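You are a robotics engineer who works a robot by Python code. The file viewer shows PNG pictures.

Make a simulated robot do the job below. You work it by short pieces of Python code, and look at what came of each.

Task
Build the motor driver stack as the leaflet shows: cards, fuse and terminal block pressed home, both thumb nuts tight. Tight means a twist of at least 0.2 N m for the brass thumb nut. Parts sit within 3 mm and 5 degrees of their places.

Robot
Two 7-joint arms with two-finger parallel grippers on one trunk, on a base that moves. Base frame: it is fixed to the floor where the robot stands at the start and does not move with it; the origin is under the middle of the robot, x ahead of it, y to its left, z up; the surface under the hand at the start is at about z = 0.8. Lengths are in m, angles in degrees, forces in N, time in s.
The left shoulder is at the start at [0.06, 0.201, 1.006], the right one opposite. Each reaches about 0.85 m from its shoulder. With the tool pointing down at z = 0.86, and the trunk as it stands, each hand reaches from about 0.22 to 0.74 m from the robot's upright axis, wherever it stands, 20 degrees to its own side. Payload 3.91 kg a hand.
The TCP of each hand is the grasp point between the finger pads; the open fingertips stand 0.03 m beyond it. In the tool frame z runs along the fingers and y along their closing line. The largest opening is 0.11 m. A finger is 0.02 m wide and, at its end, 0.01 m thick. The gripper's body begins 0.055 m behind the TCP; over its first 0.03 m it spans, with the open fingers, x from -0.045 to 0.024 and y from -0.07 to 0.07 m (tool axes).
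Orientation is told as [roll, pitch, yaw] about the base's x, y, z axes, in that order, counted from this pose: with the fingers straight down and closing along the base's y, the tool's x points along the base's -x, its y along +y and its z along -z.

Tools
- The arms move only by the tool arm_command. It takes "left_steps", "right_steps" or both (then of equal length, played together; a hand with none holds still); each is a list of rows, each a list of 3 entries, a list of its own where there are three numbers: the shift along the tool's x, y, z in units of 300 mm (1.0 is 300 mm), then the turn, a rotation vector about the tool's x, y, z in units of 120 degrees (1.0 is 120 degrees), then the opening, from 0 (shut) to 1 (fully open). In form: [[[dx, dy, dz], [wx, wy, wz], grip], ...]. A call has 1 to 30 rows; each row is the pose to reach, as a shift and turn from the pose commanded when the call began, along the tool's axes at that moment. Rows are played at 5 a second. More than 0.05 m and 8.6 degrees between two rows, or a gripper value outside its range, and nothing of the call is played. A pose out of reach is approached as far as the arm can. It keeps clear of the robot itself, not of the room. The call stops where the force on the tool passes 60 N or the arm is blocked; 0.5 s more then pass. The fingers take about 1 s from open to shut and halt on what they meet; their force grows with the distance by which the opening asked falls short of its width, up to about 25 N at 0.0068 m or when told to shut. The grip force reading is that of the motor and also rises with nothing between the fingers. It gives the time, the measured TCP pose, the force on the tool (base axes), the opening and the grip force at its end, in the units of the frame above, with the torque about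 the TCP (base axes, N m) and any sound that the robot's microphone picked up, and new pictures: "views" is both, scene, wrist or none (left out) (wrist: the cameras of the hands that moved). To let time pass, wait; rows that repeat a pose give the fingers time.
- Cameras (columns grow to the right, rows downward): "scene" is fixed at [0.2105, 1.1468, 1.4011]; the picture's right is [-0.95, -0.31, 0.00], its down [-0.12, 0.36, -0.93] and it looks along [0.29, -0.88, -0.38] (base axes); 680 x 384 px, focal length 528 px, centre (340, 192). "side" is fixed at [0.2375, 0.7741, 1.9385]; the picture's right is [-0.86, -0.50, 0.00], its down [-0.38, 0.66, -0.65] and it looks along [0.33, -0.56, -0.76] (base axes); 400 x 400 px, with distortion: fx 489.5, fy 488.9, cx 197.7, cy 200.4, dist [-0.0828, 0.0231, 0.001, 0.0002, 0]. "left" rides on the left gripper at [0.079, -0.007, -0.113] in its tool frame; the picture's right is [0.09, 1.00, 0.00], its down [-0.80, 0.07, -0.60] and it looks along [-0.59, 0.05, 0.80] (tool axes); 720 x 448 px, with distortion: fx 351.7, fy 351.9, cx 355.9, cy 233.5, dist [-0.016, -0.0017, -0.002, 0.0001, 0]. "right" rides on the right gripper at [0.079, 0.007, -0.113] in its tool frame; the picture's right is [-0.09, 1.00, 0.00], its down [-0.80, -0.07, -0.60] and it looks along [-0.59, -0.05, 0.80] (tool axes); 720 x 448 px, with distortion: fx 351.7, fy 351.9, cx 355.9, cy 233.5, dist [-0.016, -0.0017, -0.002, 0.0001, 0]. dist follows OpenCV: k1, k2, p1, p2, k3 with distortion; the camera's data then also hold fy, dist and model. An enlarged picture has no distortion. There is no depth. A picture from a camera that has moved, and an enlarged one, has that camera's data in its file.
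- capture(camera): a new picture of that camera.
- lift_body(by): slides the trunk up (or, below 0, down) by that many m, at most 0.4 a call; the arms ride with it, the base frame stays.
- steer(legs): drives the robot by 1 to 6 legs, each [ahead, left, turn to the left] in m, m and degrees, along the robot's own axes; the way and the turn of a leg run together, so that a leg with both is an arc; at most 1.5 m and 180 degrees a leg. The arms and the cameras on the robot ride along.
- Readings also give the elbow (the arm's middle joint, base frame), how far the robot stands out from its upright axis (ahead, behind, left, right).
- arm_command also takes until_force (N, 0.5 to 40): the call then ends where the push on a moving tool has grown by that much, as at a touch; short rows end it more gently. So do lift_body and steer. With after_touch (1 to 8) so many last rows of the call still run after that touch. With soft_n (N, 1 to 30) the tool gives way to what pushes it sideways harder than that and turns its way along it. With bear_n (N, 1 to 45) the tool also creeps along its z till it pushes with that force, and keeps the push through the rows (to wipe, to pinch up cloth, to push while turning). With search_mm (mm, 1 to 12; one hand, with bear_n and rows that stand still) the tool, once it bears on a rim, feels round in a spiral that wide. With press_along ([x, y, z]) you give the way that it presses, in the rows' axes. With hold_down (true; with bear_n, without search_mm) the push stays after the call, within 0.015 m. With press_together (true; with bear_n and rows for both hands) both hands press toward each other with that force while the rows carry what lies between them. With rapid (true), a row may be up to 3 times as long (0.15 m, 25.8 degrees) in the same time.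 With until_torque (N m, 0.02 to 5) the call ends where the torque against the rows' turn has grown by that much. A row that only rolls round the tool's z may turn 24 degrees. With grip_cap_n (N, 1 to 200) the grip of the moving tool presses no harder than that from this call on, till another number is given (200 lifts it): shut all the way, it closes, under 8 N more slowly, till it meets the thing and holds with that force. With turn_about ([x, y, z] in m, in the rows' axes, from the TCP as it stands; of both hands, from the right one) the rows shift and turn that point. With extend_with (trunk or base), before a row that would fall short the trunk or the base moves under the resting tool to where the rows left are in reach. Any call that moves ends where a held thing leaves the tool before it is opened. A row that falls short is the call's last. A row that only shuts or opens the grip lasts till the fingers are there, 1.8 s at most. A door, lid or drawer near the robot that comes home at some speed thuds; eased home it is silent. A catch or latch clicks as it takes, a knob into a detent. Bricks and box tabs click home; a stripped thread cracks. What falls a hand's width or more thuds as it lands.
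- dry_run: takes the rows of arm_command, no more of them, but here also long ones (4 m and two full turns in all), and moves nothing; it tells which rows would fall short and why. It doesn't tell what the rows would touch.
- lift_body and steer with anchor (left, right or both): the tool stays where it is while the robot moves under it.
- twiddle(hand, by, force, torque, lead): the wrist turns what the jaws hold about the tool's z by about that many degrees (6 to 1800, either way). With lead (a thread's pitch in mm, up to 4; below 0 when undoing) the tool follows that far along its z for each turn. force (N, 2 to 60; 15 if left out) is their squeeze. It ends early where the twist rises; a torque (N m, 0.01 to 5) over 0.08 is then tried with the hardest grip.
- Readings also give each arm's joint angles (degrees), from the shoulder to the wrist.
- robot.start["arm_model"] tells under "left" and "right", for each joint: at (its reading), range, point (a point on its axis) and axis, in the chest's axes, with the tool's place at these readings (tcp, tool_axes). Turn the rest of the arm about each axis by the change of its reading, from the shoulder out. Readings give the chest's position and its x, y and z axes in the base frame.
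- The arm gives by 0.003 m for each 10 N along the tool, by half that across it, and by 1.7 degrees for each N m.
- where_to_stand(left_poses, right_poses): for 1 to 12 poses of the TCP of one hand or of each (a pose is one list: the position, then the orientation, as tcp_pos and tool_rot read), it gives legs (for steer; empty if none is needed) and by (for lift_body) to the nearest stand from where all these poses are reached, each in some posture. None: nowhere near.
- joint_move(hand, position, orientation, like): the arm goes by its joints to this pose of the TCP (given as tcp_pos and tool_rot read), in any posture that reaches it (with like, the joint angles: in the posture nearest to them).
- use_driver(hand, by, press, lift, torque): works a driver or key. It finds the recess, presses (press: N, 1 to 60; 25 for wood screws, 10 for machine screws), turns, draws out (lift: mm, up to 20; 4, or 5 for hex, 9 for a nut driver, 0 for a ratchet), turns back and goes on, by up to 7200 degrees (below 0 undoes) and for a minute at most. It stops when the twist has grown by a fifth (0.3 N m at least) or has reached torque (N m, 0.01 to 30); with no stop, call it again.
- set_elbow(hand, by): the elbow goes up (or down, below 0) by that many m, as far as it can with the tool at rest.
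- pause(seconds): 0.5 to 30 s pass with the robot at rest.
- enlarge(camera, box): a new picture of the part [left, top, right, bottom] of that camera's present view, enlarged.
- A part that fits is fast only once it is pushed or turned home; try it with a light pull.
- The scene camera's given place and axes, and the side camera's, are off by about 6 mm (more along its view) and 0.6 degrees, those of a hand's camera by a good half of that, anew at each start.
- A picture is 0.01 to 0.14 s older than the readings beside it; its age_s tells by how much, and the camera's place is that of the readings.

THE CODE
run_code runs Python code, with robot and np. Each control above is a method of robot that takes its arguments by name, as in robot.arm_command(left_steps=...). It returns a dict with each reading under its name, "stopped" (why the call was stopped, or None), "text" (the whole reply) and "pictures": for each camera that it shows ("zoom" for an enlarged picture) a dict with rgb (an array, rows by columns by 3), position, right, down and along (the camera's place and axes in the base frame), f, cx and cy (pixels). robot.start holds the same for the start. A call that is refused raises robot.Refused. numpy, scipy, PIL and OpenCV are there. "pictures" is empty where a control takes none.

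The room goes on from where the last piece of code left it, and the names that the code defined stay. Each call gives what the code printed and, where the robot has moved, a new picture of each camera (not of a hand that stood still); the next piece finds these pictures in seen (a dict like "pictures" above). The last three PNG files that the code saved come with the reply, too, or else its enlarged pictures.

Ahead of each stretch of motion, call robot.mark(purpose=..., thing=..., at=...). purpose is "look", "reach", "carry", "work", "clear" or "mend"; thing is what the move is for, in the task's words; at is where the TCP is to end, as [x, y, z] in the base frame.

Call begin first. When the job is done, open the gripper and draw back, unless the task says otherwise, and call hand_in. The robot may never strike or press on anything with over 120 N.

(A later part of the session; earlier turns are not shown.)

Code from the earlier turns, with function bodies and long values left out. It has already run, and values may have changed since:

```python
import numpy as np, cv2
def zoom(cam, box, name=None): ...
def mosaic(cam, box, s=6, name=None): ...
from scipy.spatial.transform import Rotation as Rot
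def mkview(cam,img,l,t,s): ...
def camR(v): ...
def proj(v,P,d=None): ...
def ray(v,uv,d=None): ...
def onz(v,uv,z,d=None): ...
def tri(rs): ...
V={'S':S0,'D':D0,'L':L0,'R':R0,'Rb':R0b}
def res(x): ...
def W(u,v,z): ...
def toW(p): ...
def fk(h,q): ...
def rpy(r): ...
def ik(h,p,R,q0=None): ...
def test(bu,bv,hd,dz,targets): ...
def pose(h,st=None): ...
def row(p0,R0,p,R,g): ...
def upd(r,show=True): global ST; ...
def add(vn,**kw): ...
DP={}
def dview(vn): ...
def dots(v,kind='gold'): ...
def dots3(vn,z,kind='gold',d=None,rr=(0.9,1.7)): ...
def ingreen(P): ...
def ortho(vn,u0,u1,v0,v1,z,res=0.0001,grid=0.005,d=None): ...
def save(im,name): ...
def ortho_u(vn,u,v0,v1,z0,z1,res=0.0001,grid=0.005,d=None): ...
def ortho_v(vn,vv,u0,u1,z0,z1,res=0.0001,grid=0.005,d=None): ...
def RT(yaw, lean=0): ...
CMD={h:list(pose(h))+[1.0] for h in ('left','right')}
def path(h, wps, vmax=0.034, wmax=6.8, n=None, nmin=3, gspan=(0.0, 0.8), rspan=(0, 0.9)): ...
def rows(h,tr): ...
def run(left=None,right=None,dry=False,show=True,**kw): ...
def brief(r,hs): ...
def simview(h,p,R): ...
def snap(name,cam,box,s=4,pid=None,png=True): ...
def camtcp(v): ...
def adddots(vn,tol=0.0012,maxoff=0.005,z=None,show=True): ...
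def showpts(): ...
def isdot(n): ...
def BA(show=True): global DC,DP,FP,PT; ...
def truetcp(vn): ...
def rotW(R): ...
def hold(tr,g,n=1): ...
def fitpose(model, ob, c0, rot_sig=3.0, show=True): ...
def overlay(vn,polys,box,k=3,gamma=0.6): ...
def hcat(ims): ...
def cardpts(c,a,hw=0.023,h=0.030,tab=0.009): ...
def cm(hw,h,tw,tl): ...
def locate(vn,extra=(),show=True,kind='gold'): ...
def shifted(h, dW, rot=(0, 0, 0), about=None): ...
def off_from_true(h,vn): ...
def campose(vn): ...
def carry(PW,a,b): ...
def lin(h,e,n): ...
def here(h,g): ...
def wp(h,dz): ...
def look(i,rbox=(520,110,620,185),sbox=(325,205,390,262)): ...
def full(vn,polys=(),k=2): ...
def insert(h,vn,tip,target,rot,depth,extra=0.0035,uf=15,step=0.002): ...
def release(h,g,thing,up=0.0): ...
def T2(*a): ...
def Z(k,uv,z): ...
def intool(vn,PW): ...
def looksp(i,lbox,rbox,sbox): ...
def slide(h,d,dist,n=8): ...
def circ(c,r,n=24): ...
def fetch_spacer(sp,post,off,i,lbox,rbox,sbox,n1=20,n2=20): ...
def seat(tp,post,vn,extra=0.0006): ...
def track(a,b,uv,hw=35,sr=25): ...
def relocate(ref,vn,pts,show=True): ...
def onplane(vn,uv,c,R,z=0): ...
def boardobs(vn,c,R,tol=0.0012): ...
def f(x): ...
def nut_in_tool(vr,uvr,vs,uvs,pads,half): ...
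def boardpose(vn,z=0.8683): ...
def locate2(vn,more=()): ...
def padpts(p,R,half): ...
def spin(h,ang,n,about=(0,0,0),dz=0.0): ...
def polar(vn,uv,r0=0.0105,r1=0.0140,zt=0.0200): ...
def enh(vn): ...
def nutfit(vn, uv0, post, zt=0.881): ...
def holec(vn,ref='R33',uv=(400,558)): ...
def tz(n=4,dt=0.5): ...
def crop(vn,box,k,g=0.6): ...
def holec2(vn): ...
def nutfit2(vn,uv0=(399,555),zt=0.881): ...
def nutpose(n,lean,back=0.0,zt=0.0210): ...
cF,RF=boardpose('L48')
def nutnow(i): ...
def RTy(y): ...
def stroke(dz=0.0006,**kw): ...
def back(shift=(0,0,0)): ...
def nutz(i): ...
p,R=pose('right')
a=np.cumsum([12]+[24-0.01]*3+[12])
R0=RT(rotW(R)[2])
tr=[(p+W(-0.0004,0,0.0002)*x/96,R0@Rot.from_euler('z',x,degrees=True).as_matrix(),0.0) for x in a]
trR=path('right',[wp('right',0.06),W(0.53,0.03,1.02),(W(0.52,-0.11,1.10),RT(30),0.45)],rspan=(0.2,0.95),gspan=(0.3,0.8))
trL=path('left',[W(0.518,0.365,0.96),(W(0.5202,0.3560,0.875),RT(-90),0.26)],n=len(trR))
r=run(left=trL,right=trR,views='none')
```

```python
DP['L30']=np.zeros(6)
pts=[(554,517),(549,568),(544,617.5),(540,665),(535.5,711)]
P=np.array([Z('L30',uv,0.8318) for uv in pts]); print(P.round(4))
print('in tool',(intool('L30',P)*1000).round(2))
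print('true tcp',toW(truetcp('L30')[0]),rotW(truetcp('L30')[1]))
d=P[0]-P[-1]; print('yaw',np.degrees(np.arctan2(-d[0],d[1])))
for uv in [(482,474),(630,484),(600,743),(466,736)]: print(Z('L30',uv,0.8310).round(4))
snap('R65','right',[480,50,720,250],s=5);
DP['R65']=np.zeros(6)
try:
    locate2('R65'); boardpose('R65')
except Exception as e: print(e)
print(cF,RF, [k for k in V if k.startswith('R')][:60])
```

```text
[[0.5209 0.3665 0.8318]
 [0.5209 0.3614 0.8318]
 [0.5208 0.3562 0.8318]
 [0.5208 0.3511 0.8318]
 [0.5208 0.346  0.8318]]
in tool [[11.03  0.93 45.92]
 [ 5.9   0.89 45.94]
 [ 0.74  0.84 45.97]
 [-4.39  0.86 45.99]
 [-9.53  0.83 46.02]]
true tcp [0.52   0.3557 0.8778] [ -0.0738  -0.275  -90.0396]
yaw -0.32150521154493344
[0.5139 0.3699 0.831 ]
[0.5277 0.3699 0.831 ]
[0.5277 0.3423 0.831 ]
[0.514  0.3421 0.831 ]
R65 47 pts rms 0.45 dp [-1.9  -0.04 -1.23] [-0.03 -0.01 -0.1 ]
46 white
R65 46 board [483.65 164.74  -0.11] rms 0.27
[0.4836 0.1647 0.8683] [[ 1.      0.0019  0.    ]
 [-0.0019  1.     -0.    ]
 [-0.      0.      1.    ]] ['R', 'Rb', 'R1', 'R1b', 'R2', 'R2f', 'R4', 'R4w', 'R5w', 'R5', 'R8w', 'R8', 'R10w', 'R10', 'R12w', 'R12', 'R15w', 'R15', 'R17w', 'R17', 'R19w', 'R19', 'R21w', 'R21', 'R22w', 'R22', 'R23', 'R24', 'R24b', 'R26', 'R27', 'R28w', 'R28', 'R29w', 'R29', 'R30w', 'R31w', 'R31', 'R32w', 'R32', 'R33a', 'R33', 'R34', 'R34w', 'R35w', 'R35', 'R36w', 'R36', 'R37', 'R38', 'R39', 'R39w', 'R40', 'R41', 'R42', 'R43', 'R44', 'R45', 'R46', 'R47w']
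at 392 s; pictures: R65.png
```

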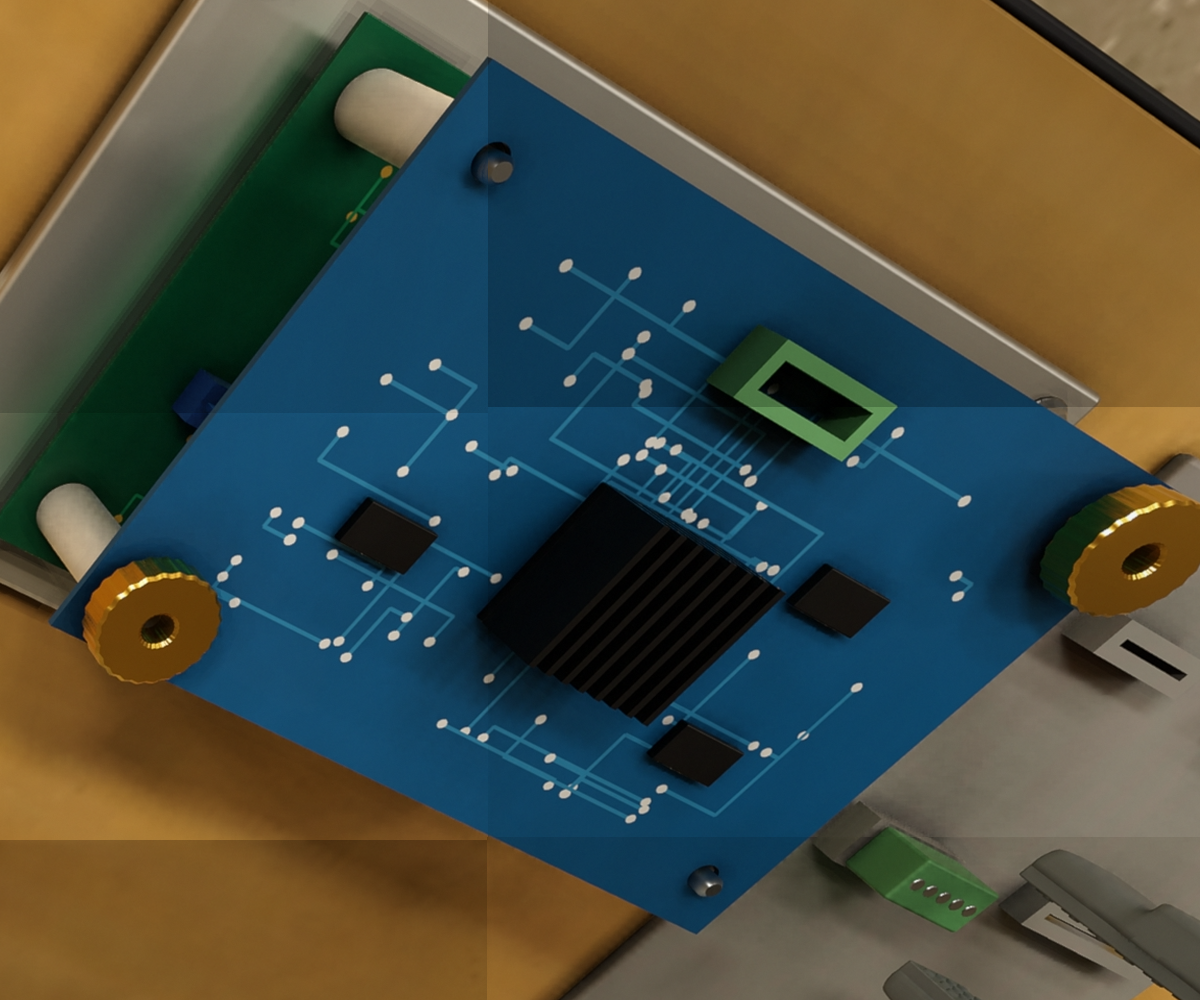

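```python
print(T2(('L30',(544,617.5)),('R65',(943,898))))
tgt=W(0.5208,0.3564,0.8455)
robot.mark(purpose="reach",thing="terminal block",at=list(tgt))
tr=path('left',[(tgt,RT(-90.1),0.26)],n=4)
tr=hold(tr,0.0,1)
r=run(left=tr,views='none')
snap('L31','left',[280,110,430,260],s=6); DP['L31']=np.zeros(6)
snap('S31','scene',[270,225,350,305],s=8,pid='S'); V['S31']['cx']+=0.4; V['S31']['cy']+=1.3
```

```text
[0.5204 0.3559 0.831 ]
left t 393.6 tcpW [0.5193 0.3552 0.8484] cmdW [0.5208 0.3564 0.8455] rot [-0.1, -0.2, -102.1] F [-0.5, 0.2, 0.2] T [-0.03, 0.0, 0.04] open 0.013 grip 25.1 q [6.9, 35.1, 8.7, 101.2, -33.6, 49.3, -81.4]
left joints allow a turn about the tool's z of: [110.0, -330.0]
chest position: [0.1225, 0.0002, 1.0062]
stops so far: 1
at 394 s; pictures: scene, left, side, L31.png, S31.png
```

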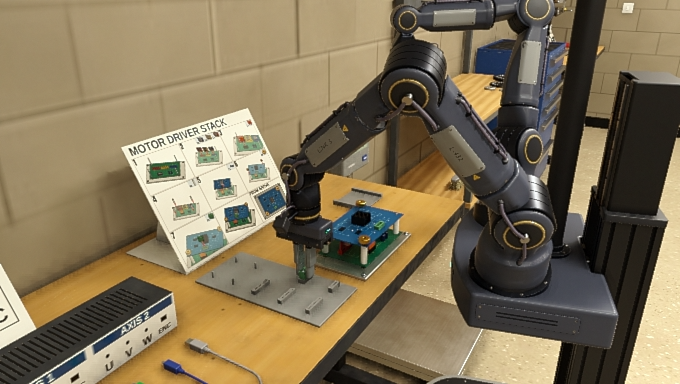

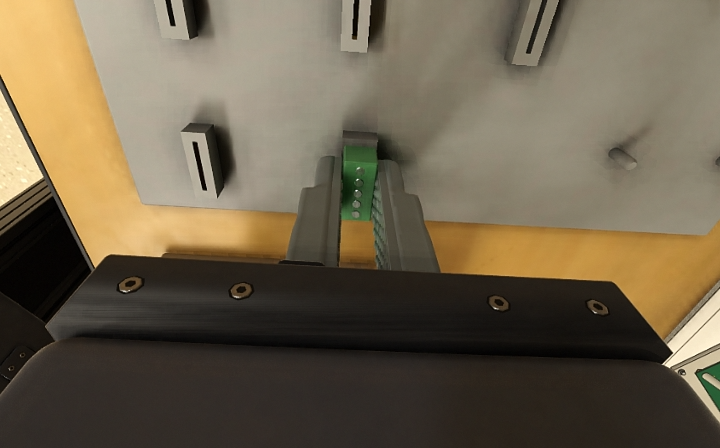

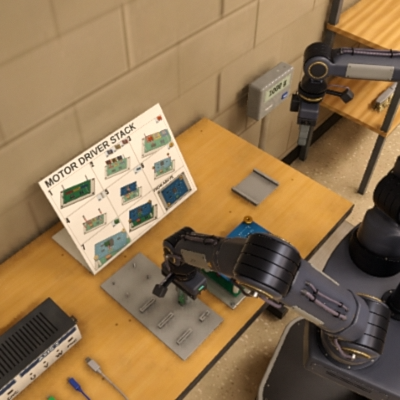

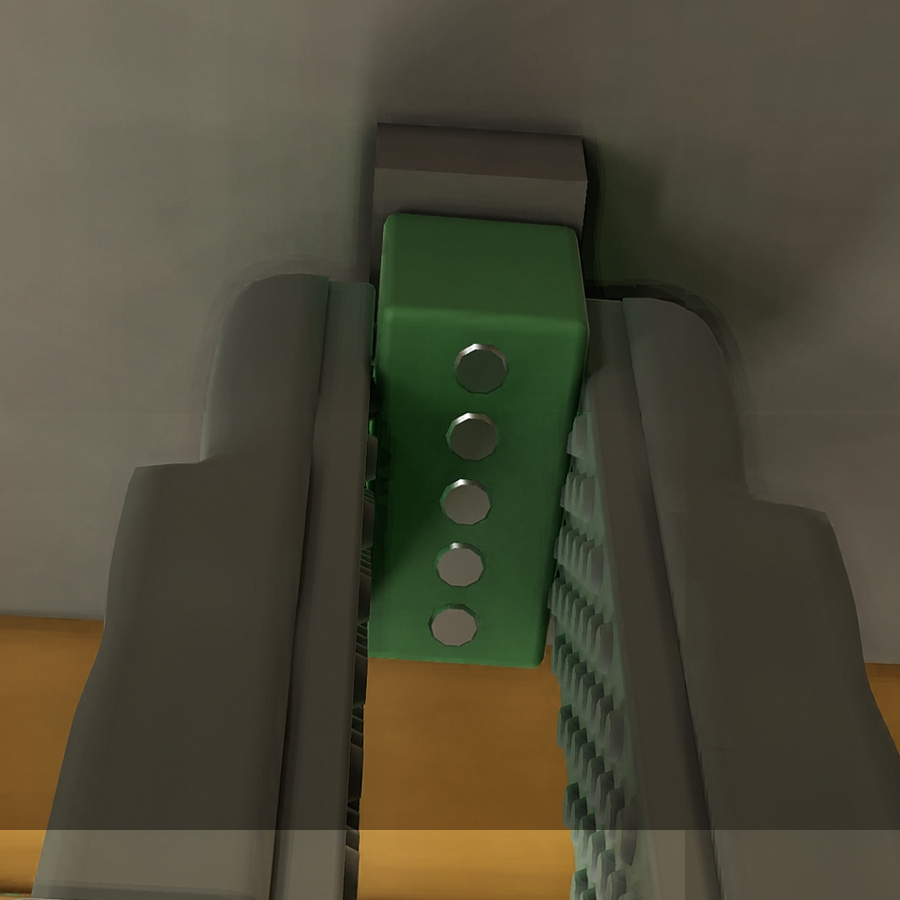

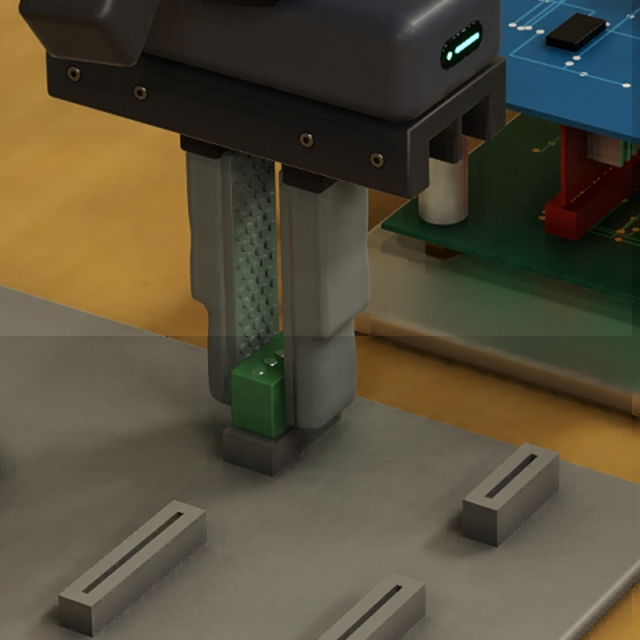

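```python
tgt=W(0.4414,0.1657,0.9255)
robot.mark(purpose="carry",thing="terminal block",at=list(W(0.4414,0.1657,0.909)))
tr=path('left',[wp('left',0.05),W(0.515,0.343,0.965),W(0.445,0.172,0.965),(tgt,RT(-90.1),0.0)],n=20)
print(np.array([toW(t[0]) for t in tr]).round(4))
run(left=tr,dry=True)
r=run(left=tr,views='none')
snap('L32w','left',[100,0,620,280],s=3,pid='L32',png=False); locate2('L32w')
snap('L32','left',[280,90,430,240],s=6,pid='L32')
snap('R66','right',[590,80,700,190],s=8); DP['R66']=DP['R65']
snap('S32','scene',[345,175,415,245],s=9,pid='S'); V['S32']['cx']+=0.4; V['S32']['cy']+=1.3
print(toW(truetcp('L32')[0]),rotW(truetcp('L32')[1]))
```

```text
[[0.5208 0.3564 0.8476]
 [0.5208 0.3564 0.854 ]
 [0.5208 0.3564 0.8646]
 [0.5207 0.3561 0.8795]
 [0.52   0.3547 0.8985]
 [0.5187 0.3517 0.9195]
 [0.5164 0.3461 0.9397]
 [0.5102 0.331  0.9529]
 [0.5025 0.3125 0.9597]
 [0.4946 0.2931 0.9631]
 [0.4865 0.2735 0.9647]
 [0.4785 0.2538 0.965 ]
 [0.4704 0.2342 0.9646]
 [0.4624 0.2146 0.9633]
 [0.4543 0.1951 0.9606]
 [0.4474 0.1784 0.9548]
 [0.4434 0.1693 0.9441]
 [0.4422 0.167  0.9339]
 [0.4416 0.166  0.9276]
 [0.4414 0.1657 0.9255]]
every row is in reach
left t 398.0 tcpW [0.4385 0.1657 0.9277] cmdW [0.4414 0.1657 0.9255] rot [-0.1, -0.2, -102.1] F [0.3, 0.7, 0.7] T [-0.01, 0.0, 0.0] open 0.013 grip 24.9 q [-16.4, 24.4, 18.8, 116.5, -29.2, 55.9, -50.7]
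left joints allow a turn about the tool's z of: [150.0, -310.0]
chest position: [0.1222, -0.0002, 1.0062]
stops so far: 1
L32w 29 pts rms 0.34 dp [0.53 2.21 1.13] [0.36 0.12 0.  ]
29 white
[0.4388 0.1642 0.928 ] [ -0.0939   0.0377 -90.4857]
at 398 s; pictures: scene, left, side, L32.png, R66.png, S32.png
```

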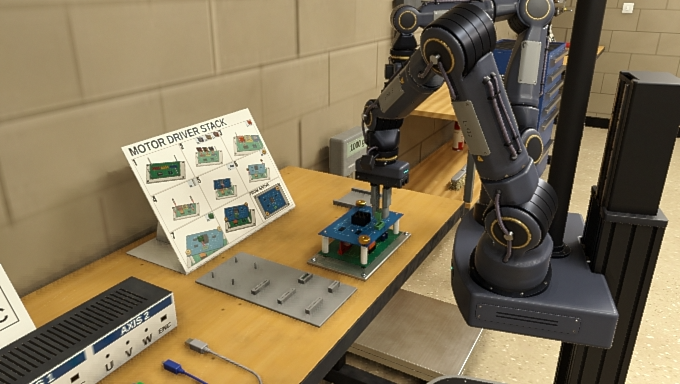

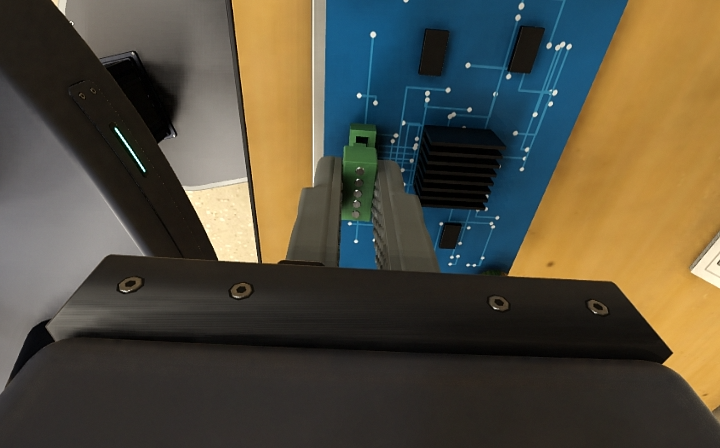

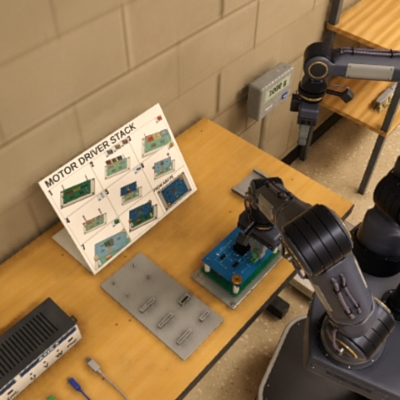

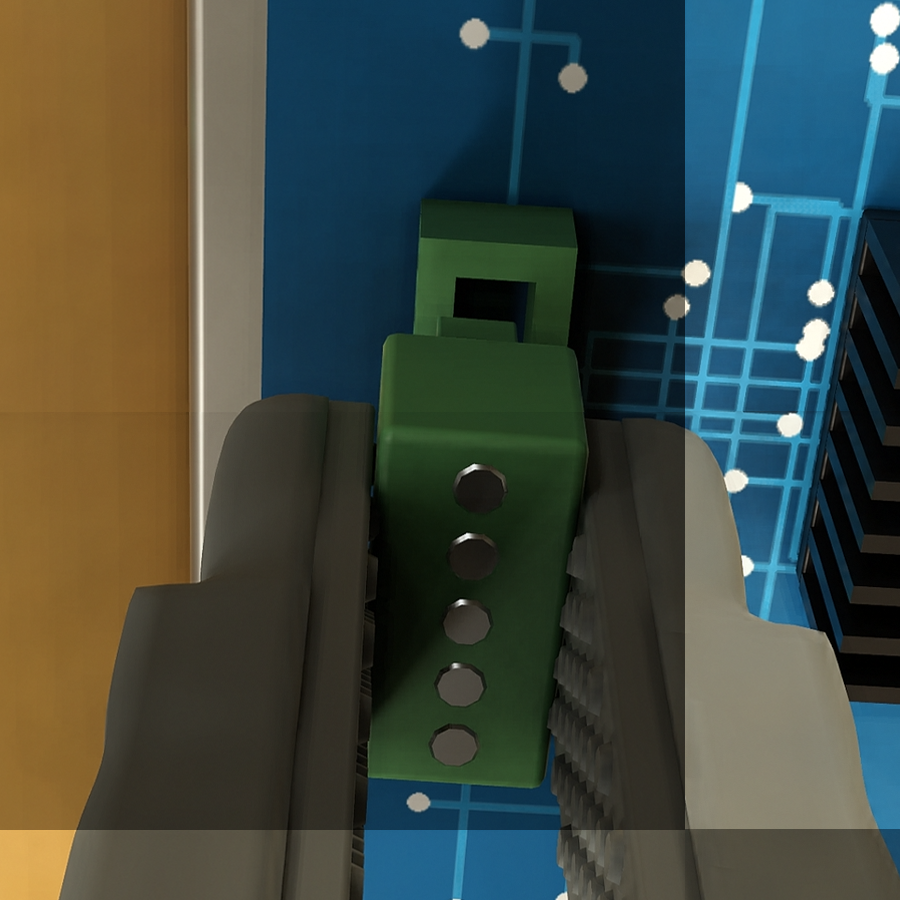

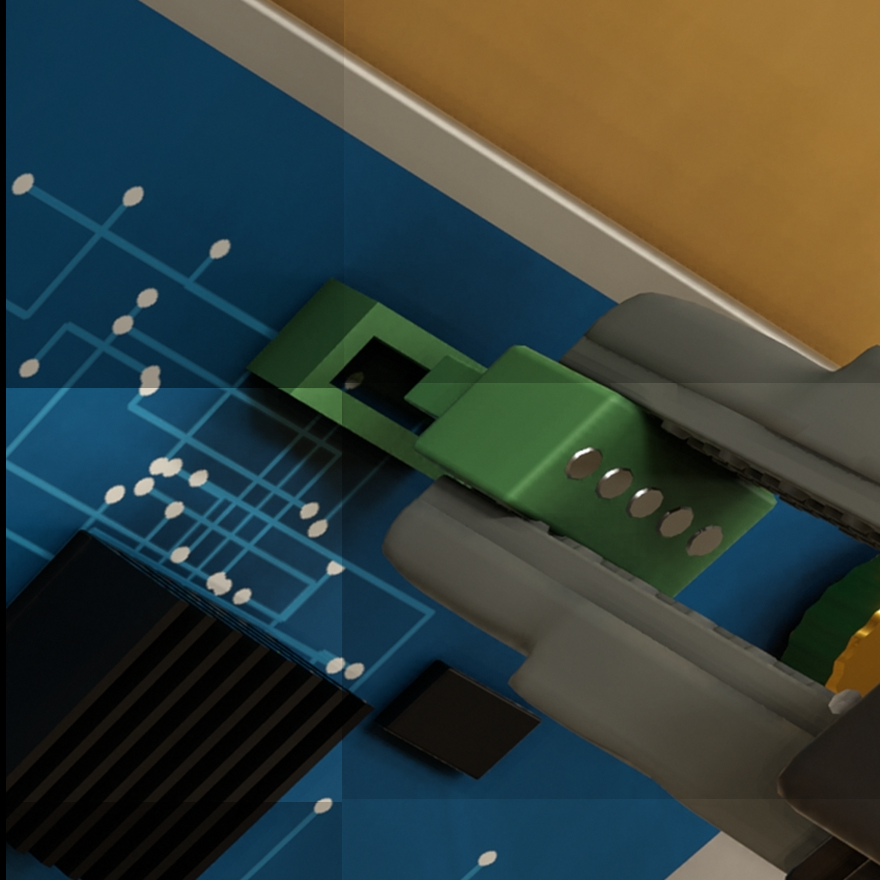

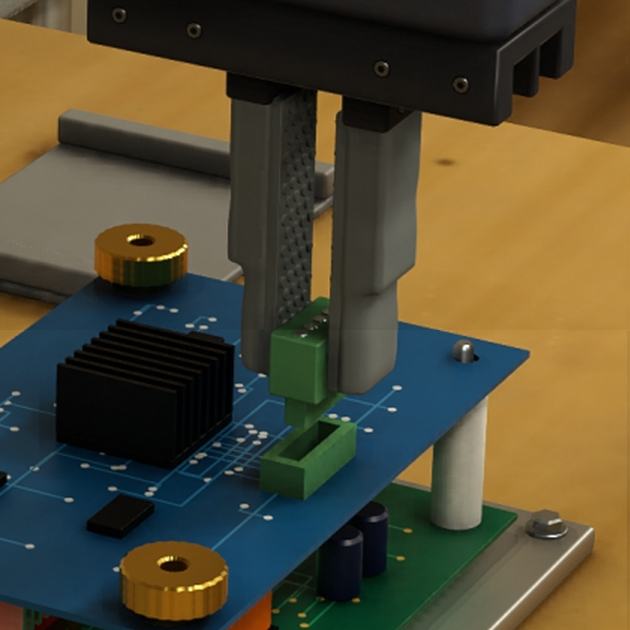

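```python
locate2('R66')
Ls=[(480,488),(472,556),(467,622),(461,685),(454,745)]
Rs=[(584,463),(615,483),(646,502),(677,522),(706,540)][::-1]
S=np.array([T2(('L32',a),('R66',b)) for a,b in zip(Ls,Rs)]); print(S.round(4)); print('mid',S.mean(0).round(5))
d=S[0]-S[-1]; print('yaw',np.degrees(np.arctan2(-d[0],d[1])),'slope',np.degrees(np.arctan2(d[2],d[1])))
print('in tool',(intool('L32',S)*1000).round(2))
for z in (0.8763,0.8773,0.8783):
    print(z,'socket L',[Z('L32',uv,z).round(4) for uv in [(456,277),(535,282)]],'R',[Z('R66',uv,z).round(4) for uv in [(376,336),(330,383)]])
for z in (0.884,0.885,0.886,0.887,0.888):
    print(z,'tongue L',[Z('L32',uv,z).round(4) for uv in [(439,316),(517,320)]],'R',[Z('R66',uv,z).round(4) for uv in [(445,355),(404,398)]])
print('outer L top',[Z('L32',uv,0.8773).round(4) for uv in [(419,237),(577,247)]],'bottom',[Z('L32',uv,0.8683).round(4) for uv in [(421,199),(573,208)]])
print('outer R top',[Z('R66',uv,0.8773).round(4) for uv in [(379,302),(286,396)]],'bottom',[Z('R66',uv,0.8683).round(4) for uv in [(334,279),(247,369)]])
snap('S32b','scene',[370,210,390,232],s=30,pid='S'); V['S32b']['cx']+=0.4*30/8; V['S32b']['cy']+=1.3*30/8
```

```text
R66 18 pts rms 0.25 dp [-2.12 -0.42 -0.65] [-0.05  0.05 -0.06]
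18 white
[[0.4388 0.1755 0.912 ]
 [0.4387 0.1705 0.9121]
 [0.4386 0.1653 0.912 ]
 [0.4386 0.1601 0.9121]
 [0.4385 0.155  0.912 ]]
mid [0.4386 0.1653 0.912 ]
yaw -0.8429781109217471 slope -0.10179074615800732
in tool [[11.35 -0.08 16.01]
 [ 6.31 -0.14 15.88]
 [ 1.11 -0.13 15.94]
 [-4.03 -0.13 15.92]
 [-9.17 -0.21 15.96]]
0.8763 socket L [array([0.4374, 0.1764, 0.8763]), array([0.4438, 0.1764, 0.8763])] R [array([0.4373, 0.1534, 0.8763]), array([0.4437, 0.1533, 0.8763])]
0.8773 socket L [array([0.4374, 0.1767, 0.8773]), array([0.4437, 0.1767, 0.8773])] R [array([0.4373, 0.1526, 0.8773]), array([0.4437, 0.1525, 0.8773])]
0.8783 socket L [array([0.4374, 0.1771, 0.8783]), array([0.4436, 0.1771, 0.8783])] R [array([0.4374, 0.1517, 0.8783]), array([0.4437, 0.1516, 0.8783])]
0.884 tongue L [array([0.4361, 0.1761, 0.884 ]), array([0.4421, 0.1762, 0.884 ])] R [array([0.4356, 0.156 , 0.884 ]), array([0.4413, 0.1561, 0.884 ])]
0.885 tongue L [array([0.436 , 0.1765, 0.885 ]), array([0.442 , 0.1766, 0.885 ])] R [array([0.4357, 0.1551, 0.885 ]), array([0.4413, 0.1552, 0.885 ])]
0.886 tongue L [array([0.436 , 0.1769, 0.886 ]), array([0.442, 0.177, 0.886])] R [array([0.4357, 0.1542, 0.886 ]), array([0.4413, 0.1543, 0.886 ])]
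0.887 tongue L [array([0.436 , 0.1773, 0.887 ]), array([0.4419, 0.1774, 0.887 ])] R [array([0.4357, 0.1533, 0.887 ]), array([0.4414, 0.1534, 0.887 ])]
0.888 tongue L [array([0.436 , 0.1777, 0.888 ]), array([0.4419, 0.1778, 0.888 ])] R [array([0.4358, 0.1523, 0.888 ]), array([0.4414, 0.1525, 0.888 ])]
outer L top [array([0.4343, 0.1798, 0.8773]), array([0.4468, 0.1798, 0.8773])] bottom [array([0.4344, 0.1797, 0.8683]), array([0.4469, 0.1798, 0.8683])]
outer R top [array([0.4343, 0.1494, 0.8773]), array([0.4471, 0.149 , 0.8773])] bottom [array([0.4344, 0.1498, 0.8683]), array([0.4468, 0.1496, 0.8683])]
at 398 s; pictures: S32b.png
```

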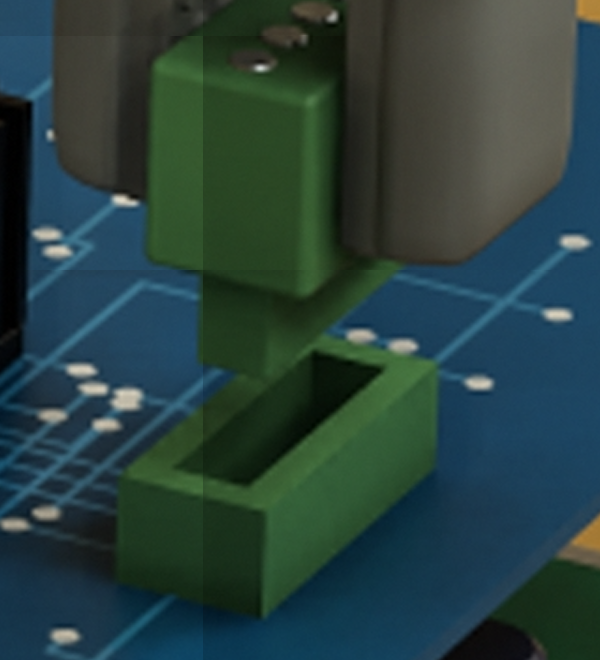

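```python
tip=np.array([0.43875,0.16533,0.887]); SOCK=np.array([0.44055,0.16465,0.8773])
TIPT=intool('L32',tip); print(TIPT*1000)
d=SOCK-tip; ab=tip+off_from_true('left','L32')
tr=[shifted('left',[d[0],d[1],-z],(0,0,0.75),ab) for z in (0.0025,0.0055,0.0075)]
robot.mark(purpose="carry",thing="terminal block",at=list(W(0.4432,0.1650,0.9078)))
r=run(left=tr,views='none')
snap('L33w','left',[100,0,620,280],s=3,pid='L33',png=False); locate2('L33w')
snap('L33','left',[280,90,430,240],s=6,pid='L33')
snap('R67','right',[590,80,700,190],s=8); DP['R67']=DP['R66']
snap('S33b','scene',[370,210,390,232],s=30,pid='S')
print(toW(truetcp('L33')[0]),rotW(truetcp('L33')[1]))
print('tip',carry(tip,'L32','L33'),'ends',carry([0.43895,0.1773,0.887],'L32','L33'),carry([0.43855,0.1534,0.887],'L32','L33'))
```

```text
[ 1.1494  0.0323 40.9853]
left t 398.9 tcpW [0.4405 0.1649 0.92  ] cmdW [0.4432 0.165  0.918 ] rot [-0.1, -0.2, -101.3] F [1.1, -0.1, -0.2] T [-0.01, -0.02, 0.01] open 0.013 grip 25.0 q [-16.5, 25.6, 18.2, 116.6, -29.9, 54.7, -49.5]
left joints allow a turn about the tool's z of: [150.0, -310.0]
chest position: [0.1222, -0.0002, 1.0062]
stops so far: 1
L33w 27 pts rms 0.28 dp [-0.3   1.79  0.6 ] [0.3  0.12 0.02]
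27 white
[0.4406 0.1635 0.9203] [ -0.1783   0.0354 -89.733 ]
tip [0.4405 0.1646 0.8794] ends [0.4405 0.1766 0.8794] [0.4405 0.1527 0.8794]
at 399 s; pictures: scene, left, side, L33.png, R67.png, S33b.png
```

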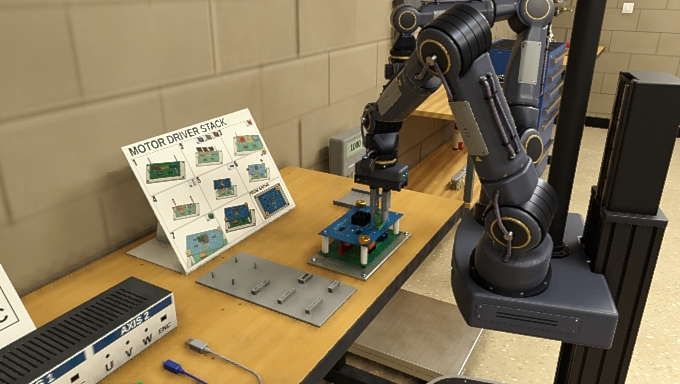

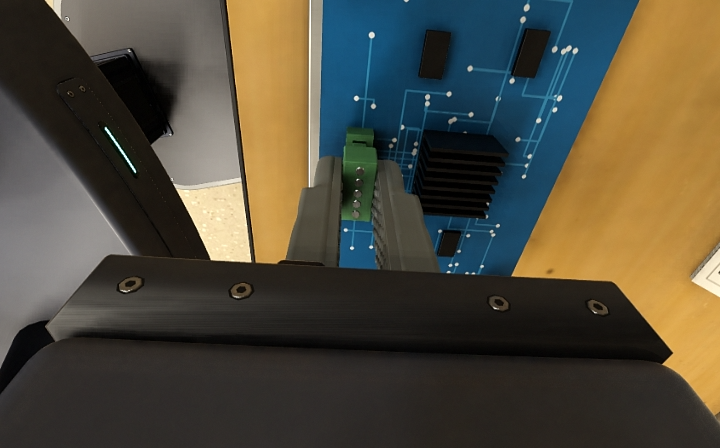

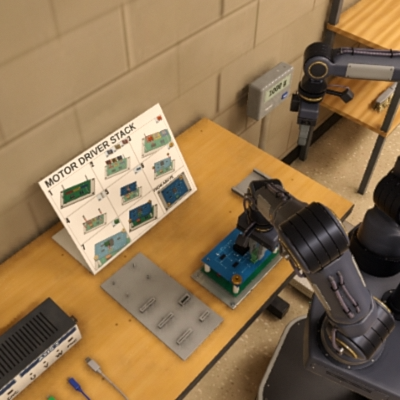

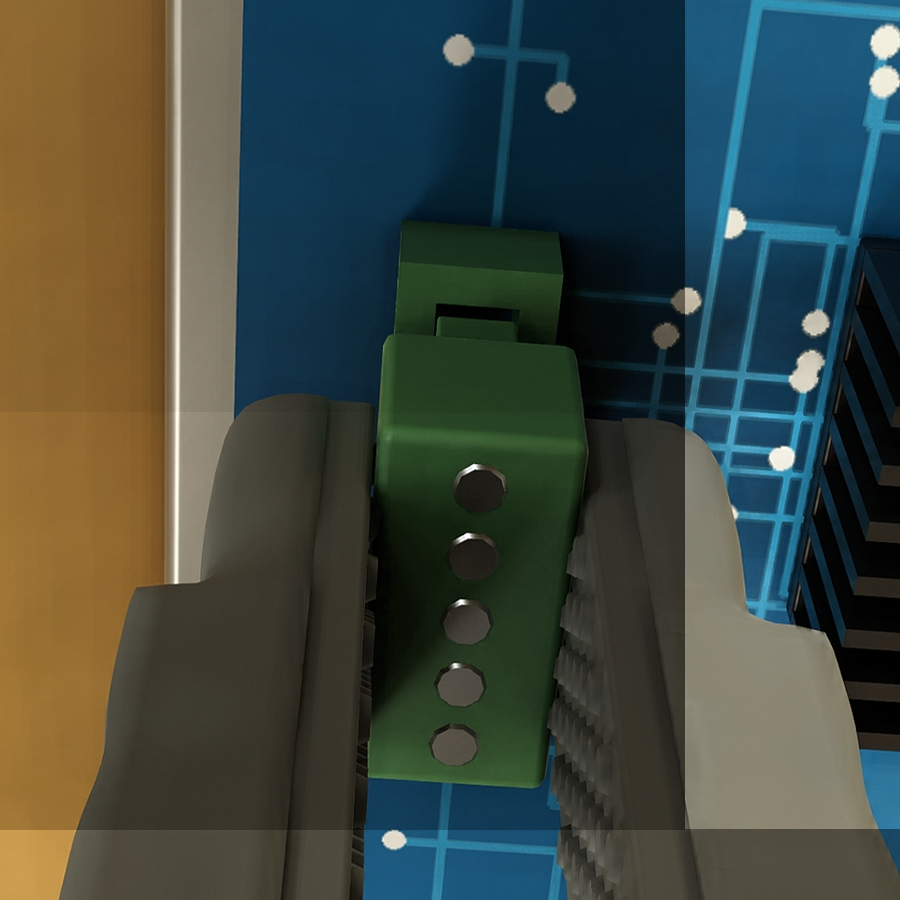

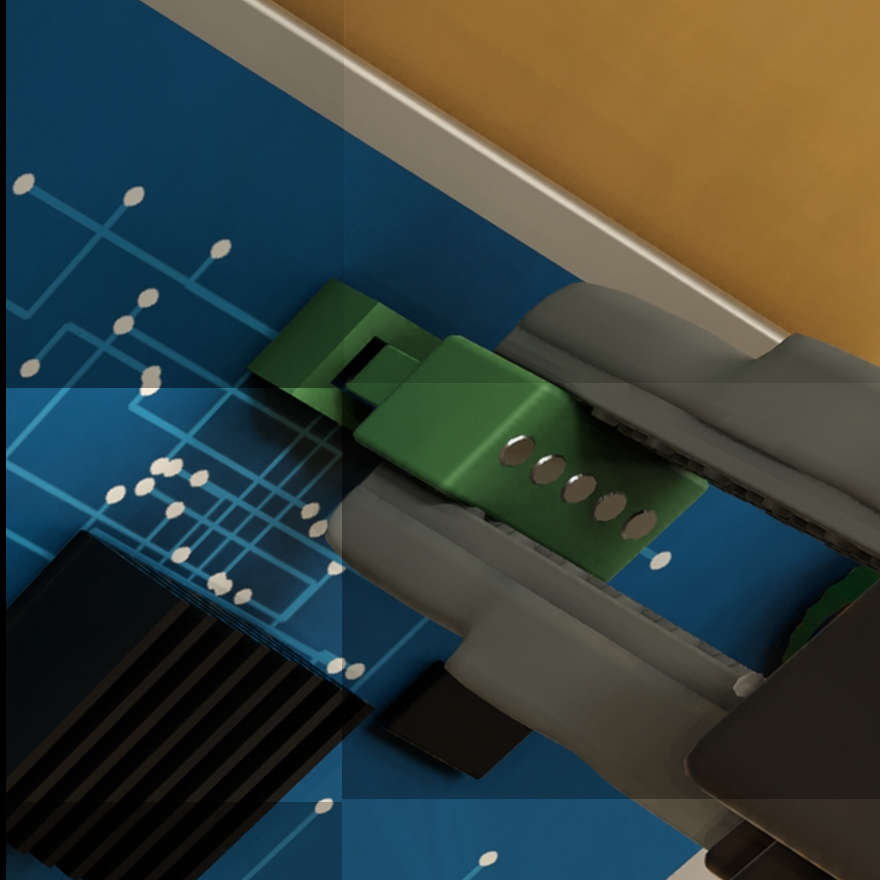

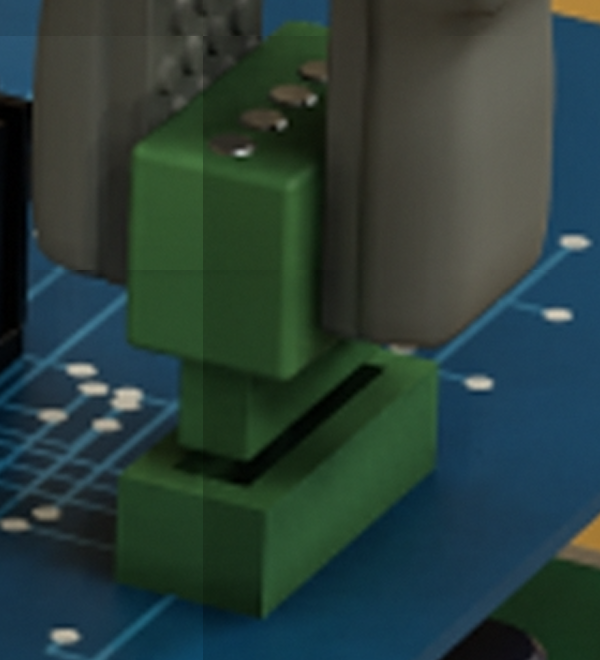

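```python
zs=[0.0012,0.0026,0.0045,0.0065,0.0085,0.0105,0.0122,0.0138]
tr=[shifted('left',[0.00003,0.00003,-z]) for z in zs]
robot.mark(purpose="work",thing="terminal block",at=list(tr[-1][0]))
r=run(left=tr,views='none',until_force=15)
snap('L34w','left',[100,0,620,280],s=3,pid='L34',png=False); locate2('L34w')
snap('L34','left',[280,90,430,240],s=6,pid='L34')
snap('R68','right',[590,80,700,190],s=8); DP['R68']=DP['R66']
snap('S34b','scene',[370,210,390,232],s=30,pid='S')
print(toW(truetcp('L34')[0]),rotW(truetcp('L34')[1]))
print('tip',carry(tip,'L32','L34'))
```

```text
left t 400.7 tcpW [0.44   0.1642 0.9109] cmdW [0.4432 0.1651 0.9042] rot [0.0, -0.2, -101.4] F [1.0, 0.7, 10.3] T [0.05, -0.01, -0.01] open 0.013 grip 25.0 q [-16.6, 26.7, 17.6, 117.5, -31.1, 52.8, -48.6]
left joints allow a turn about the tool's z of: [150.0, -310.0]
chest position: [0.1219, -0.0003, 1.0064]
heard: snap
stops so far: 1
L34w 24 pts rms 0.24 dp [-0.31  1.65  1.39] [ 0.37  0.17 -0.09]
24 white
[0.4405 0.1634 0.9105] [  0.0476   0.0894 -89.6876]
tip [0.4405 0.1646 0.8695]
at 401 s; pictures: scene, left, side, L34.png, R68.png, S34b.png
```

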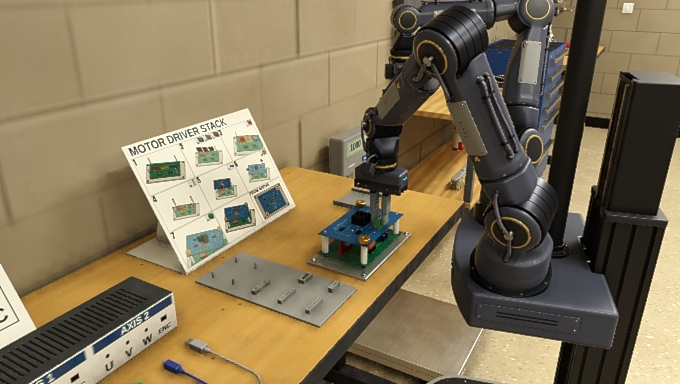

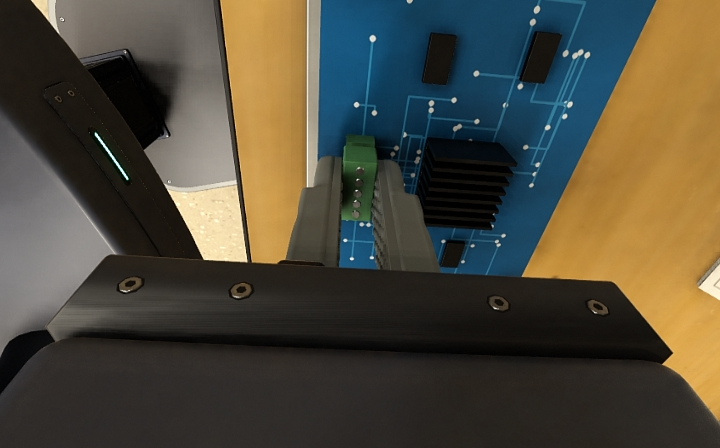

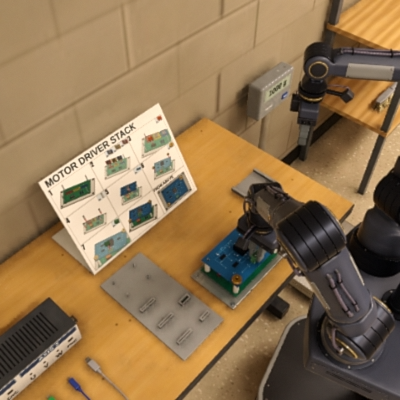

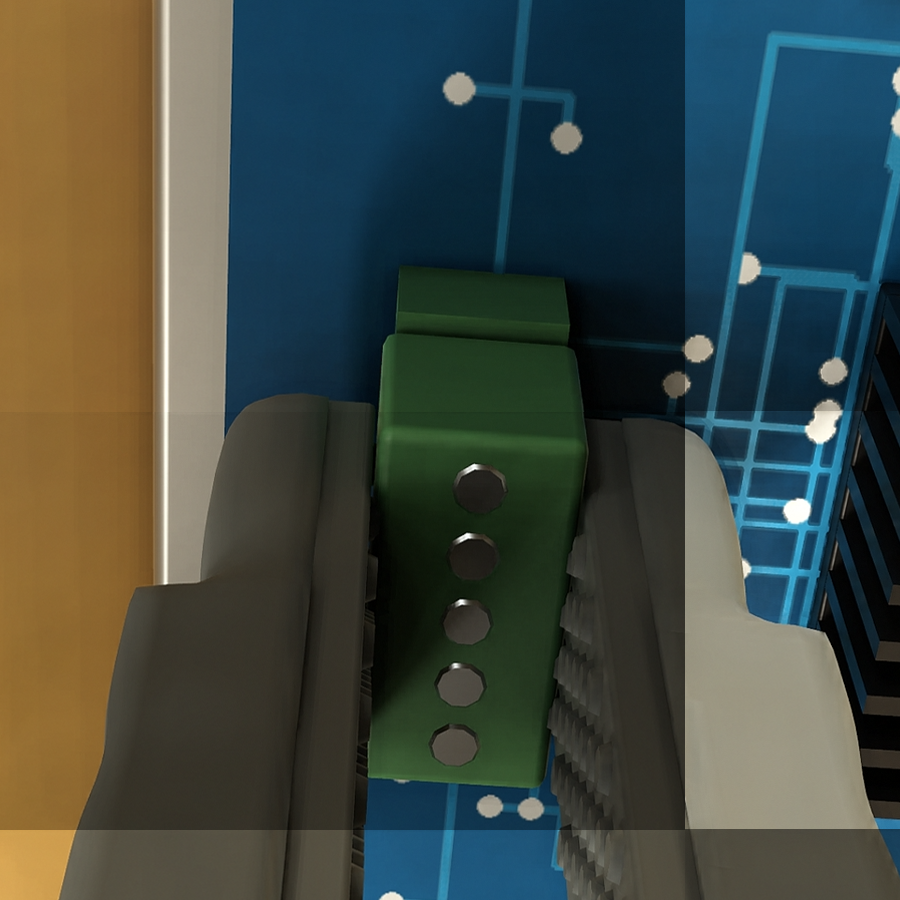

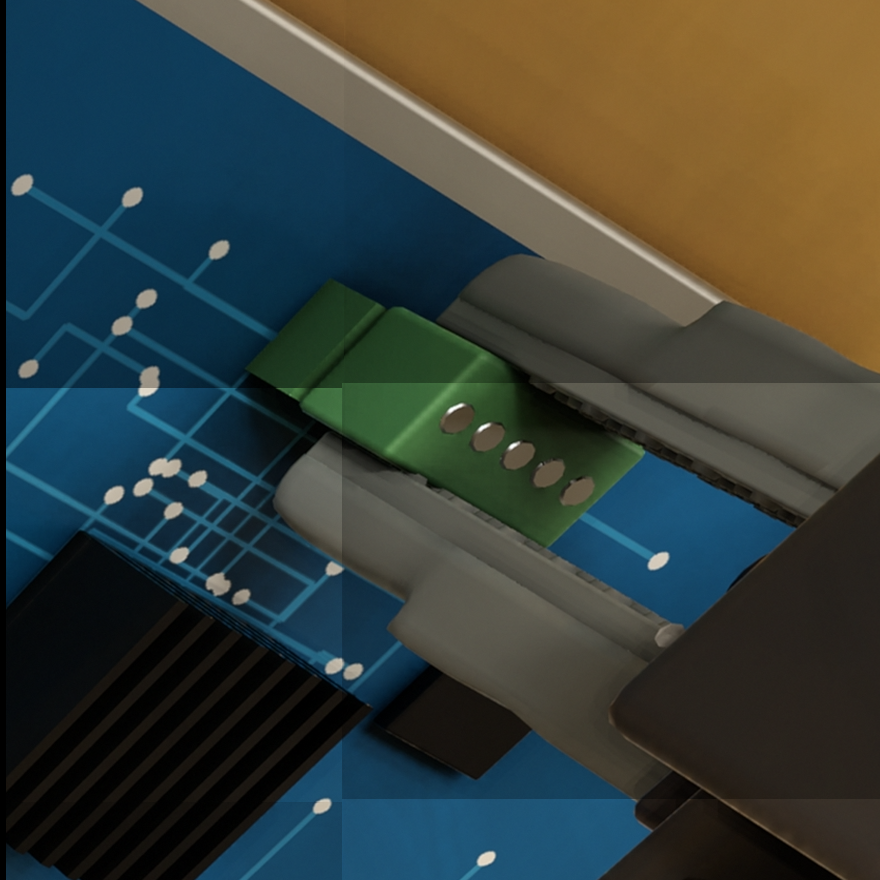

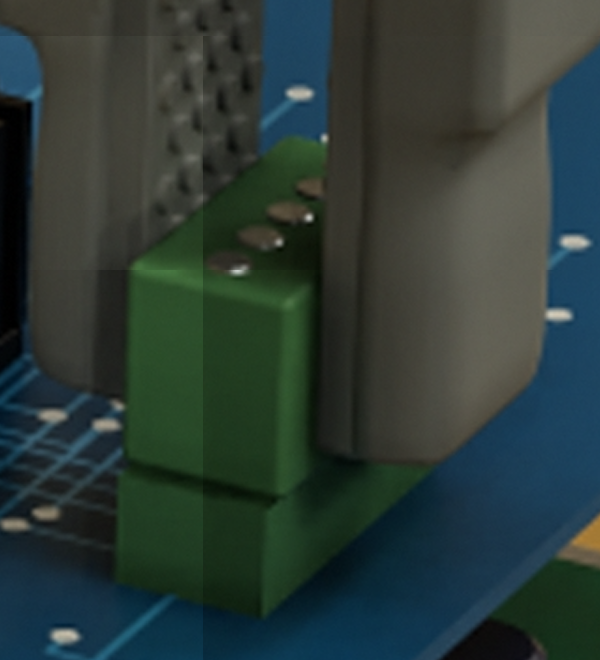

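```python
r=release('left',0.22,'terminal block',up=0.0035)
print(r['left_contact_force'],r['left_opening'])
tgt=W(0.50,0.43,1.08)
robot.mark(purpose="clear",thing="terminal block",at=list(tgt))
tr=path('left',[wp('left',0.08),W(0.45,0.22,1.04),(tgt,RT(-30),0.6)],rspan=(0.25,0.95),gspan=(0.3,0.8))
run(left=tr,dry=True)
r=run(left=tr,views='none')
snap('L35','left',[10,40,275,260],s=5);
snap('R69','right',[450,20,720,250],s=4);
snap('S35','scene',[295,190,420,290],s=8,pid='S');
```

```text
[-0.4, -0.5, -0.5] 0.0239
every row is in reach
left t 405.3 tcpW [0.4982 0.43   1.081 ] cmdW [0.5  0.43 1.08] rot [-0.2, -0.2, -42.1] F [0.7, -0.8, -0.2] T [-0.02, 0.0, 0.02] open 0.0661 grip 0.1 q [1.8, 16.5, 3.2, 78.1, -20.7, 86.0, -42.2]
left joints allow a turn about the tool's z of: [130.0, -220.0]
chest position: [0.1222, 0.0003, 1.0062]
stops so far: 1
at 405 s; pictures: scene, left, side, L35.png, R69.png, S35.png
```

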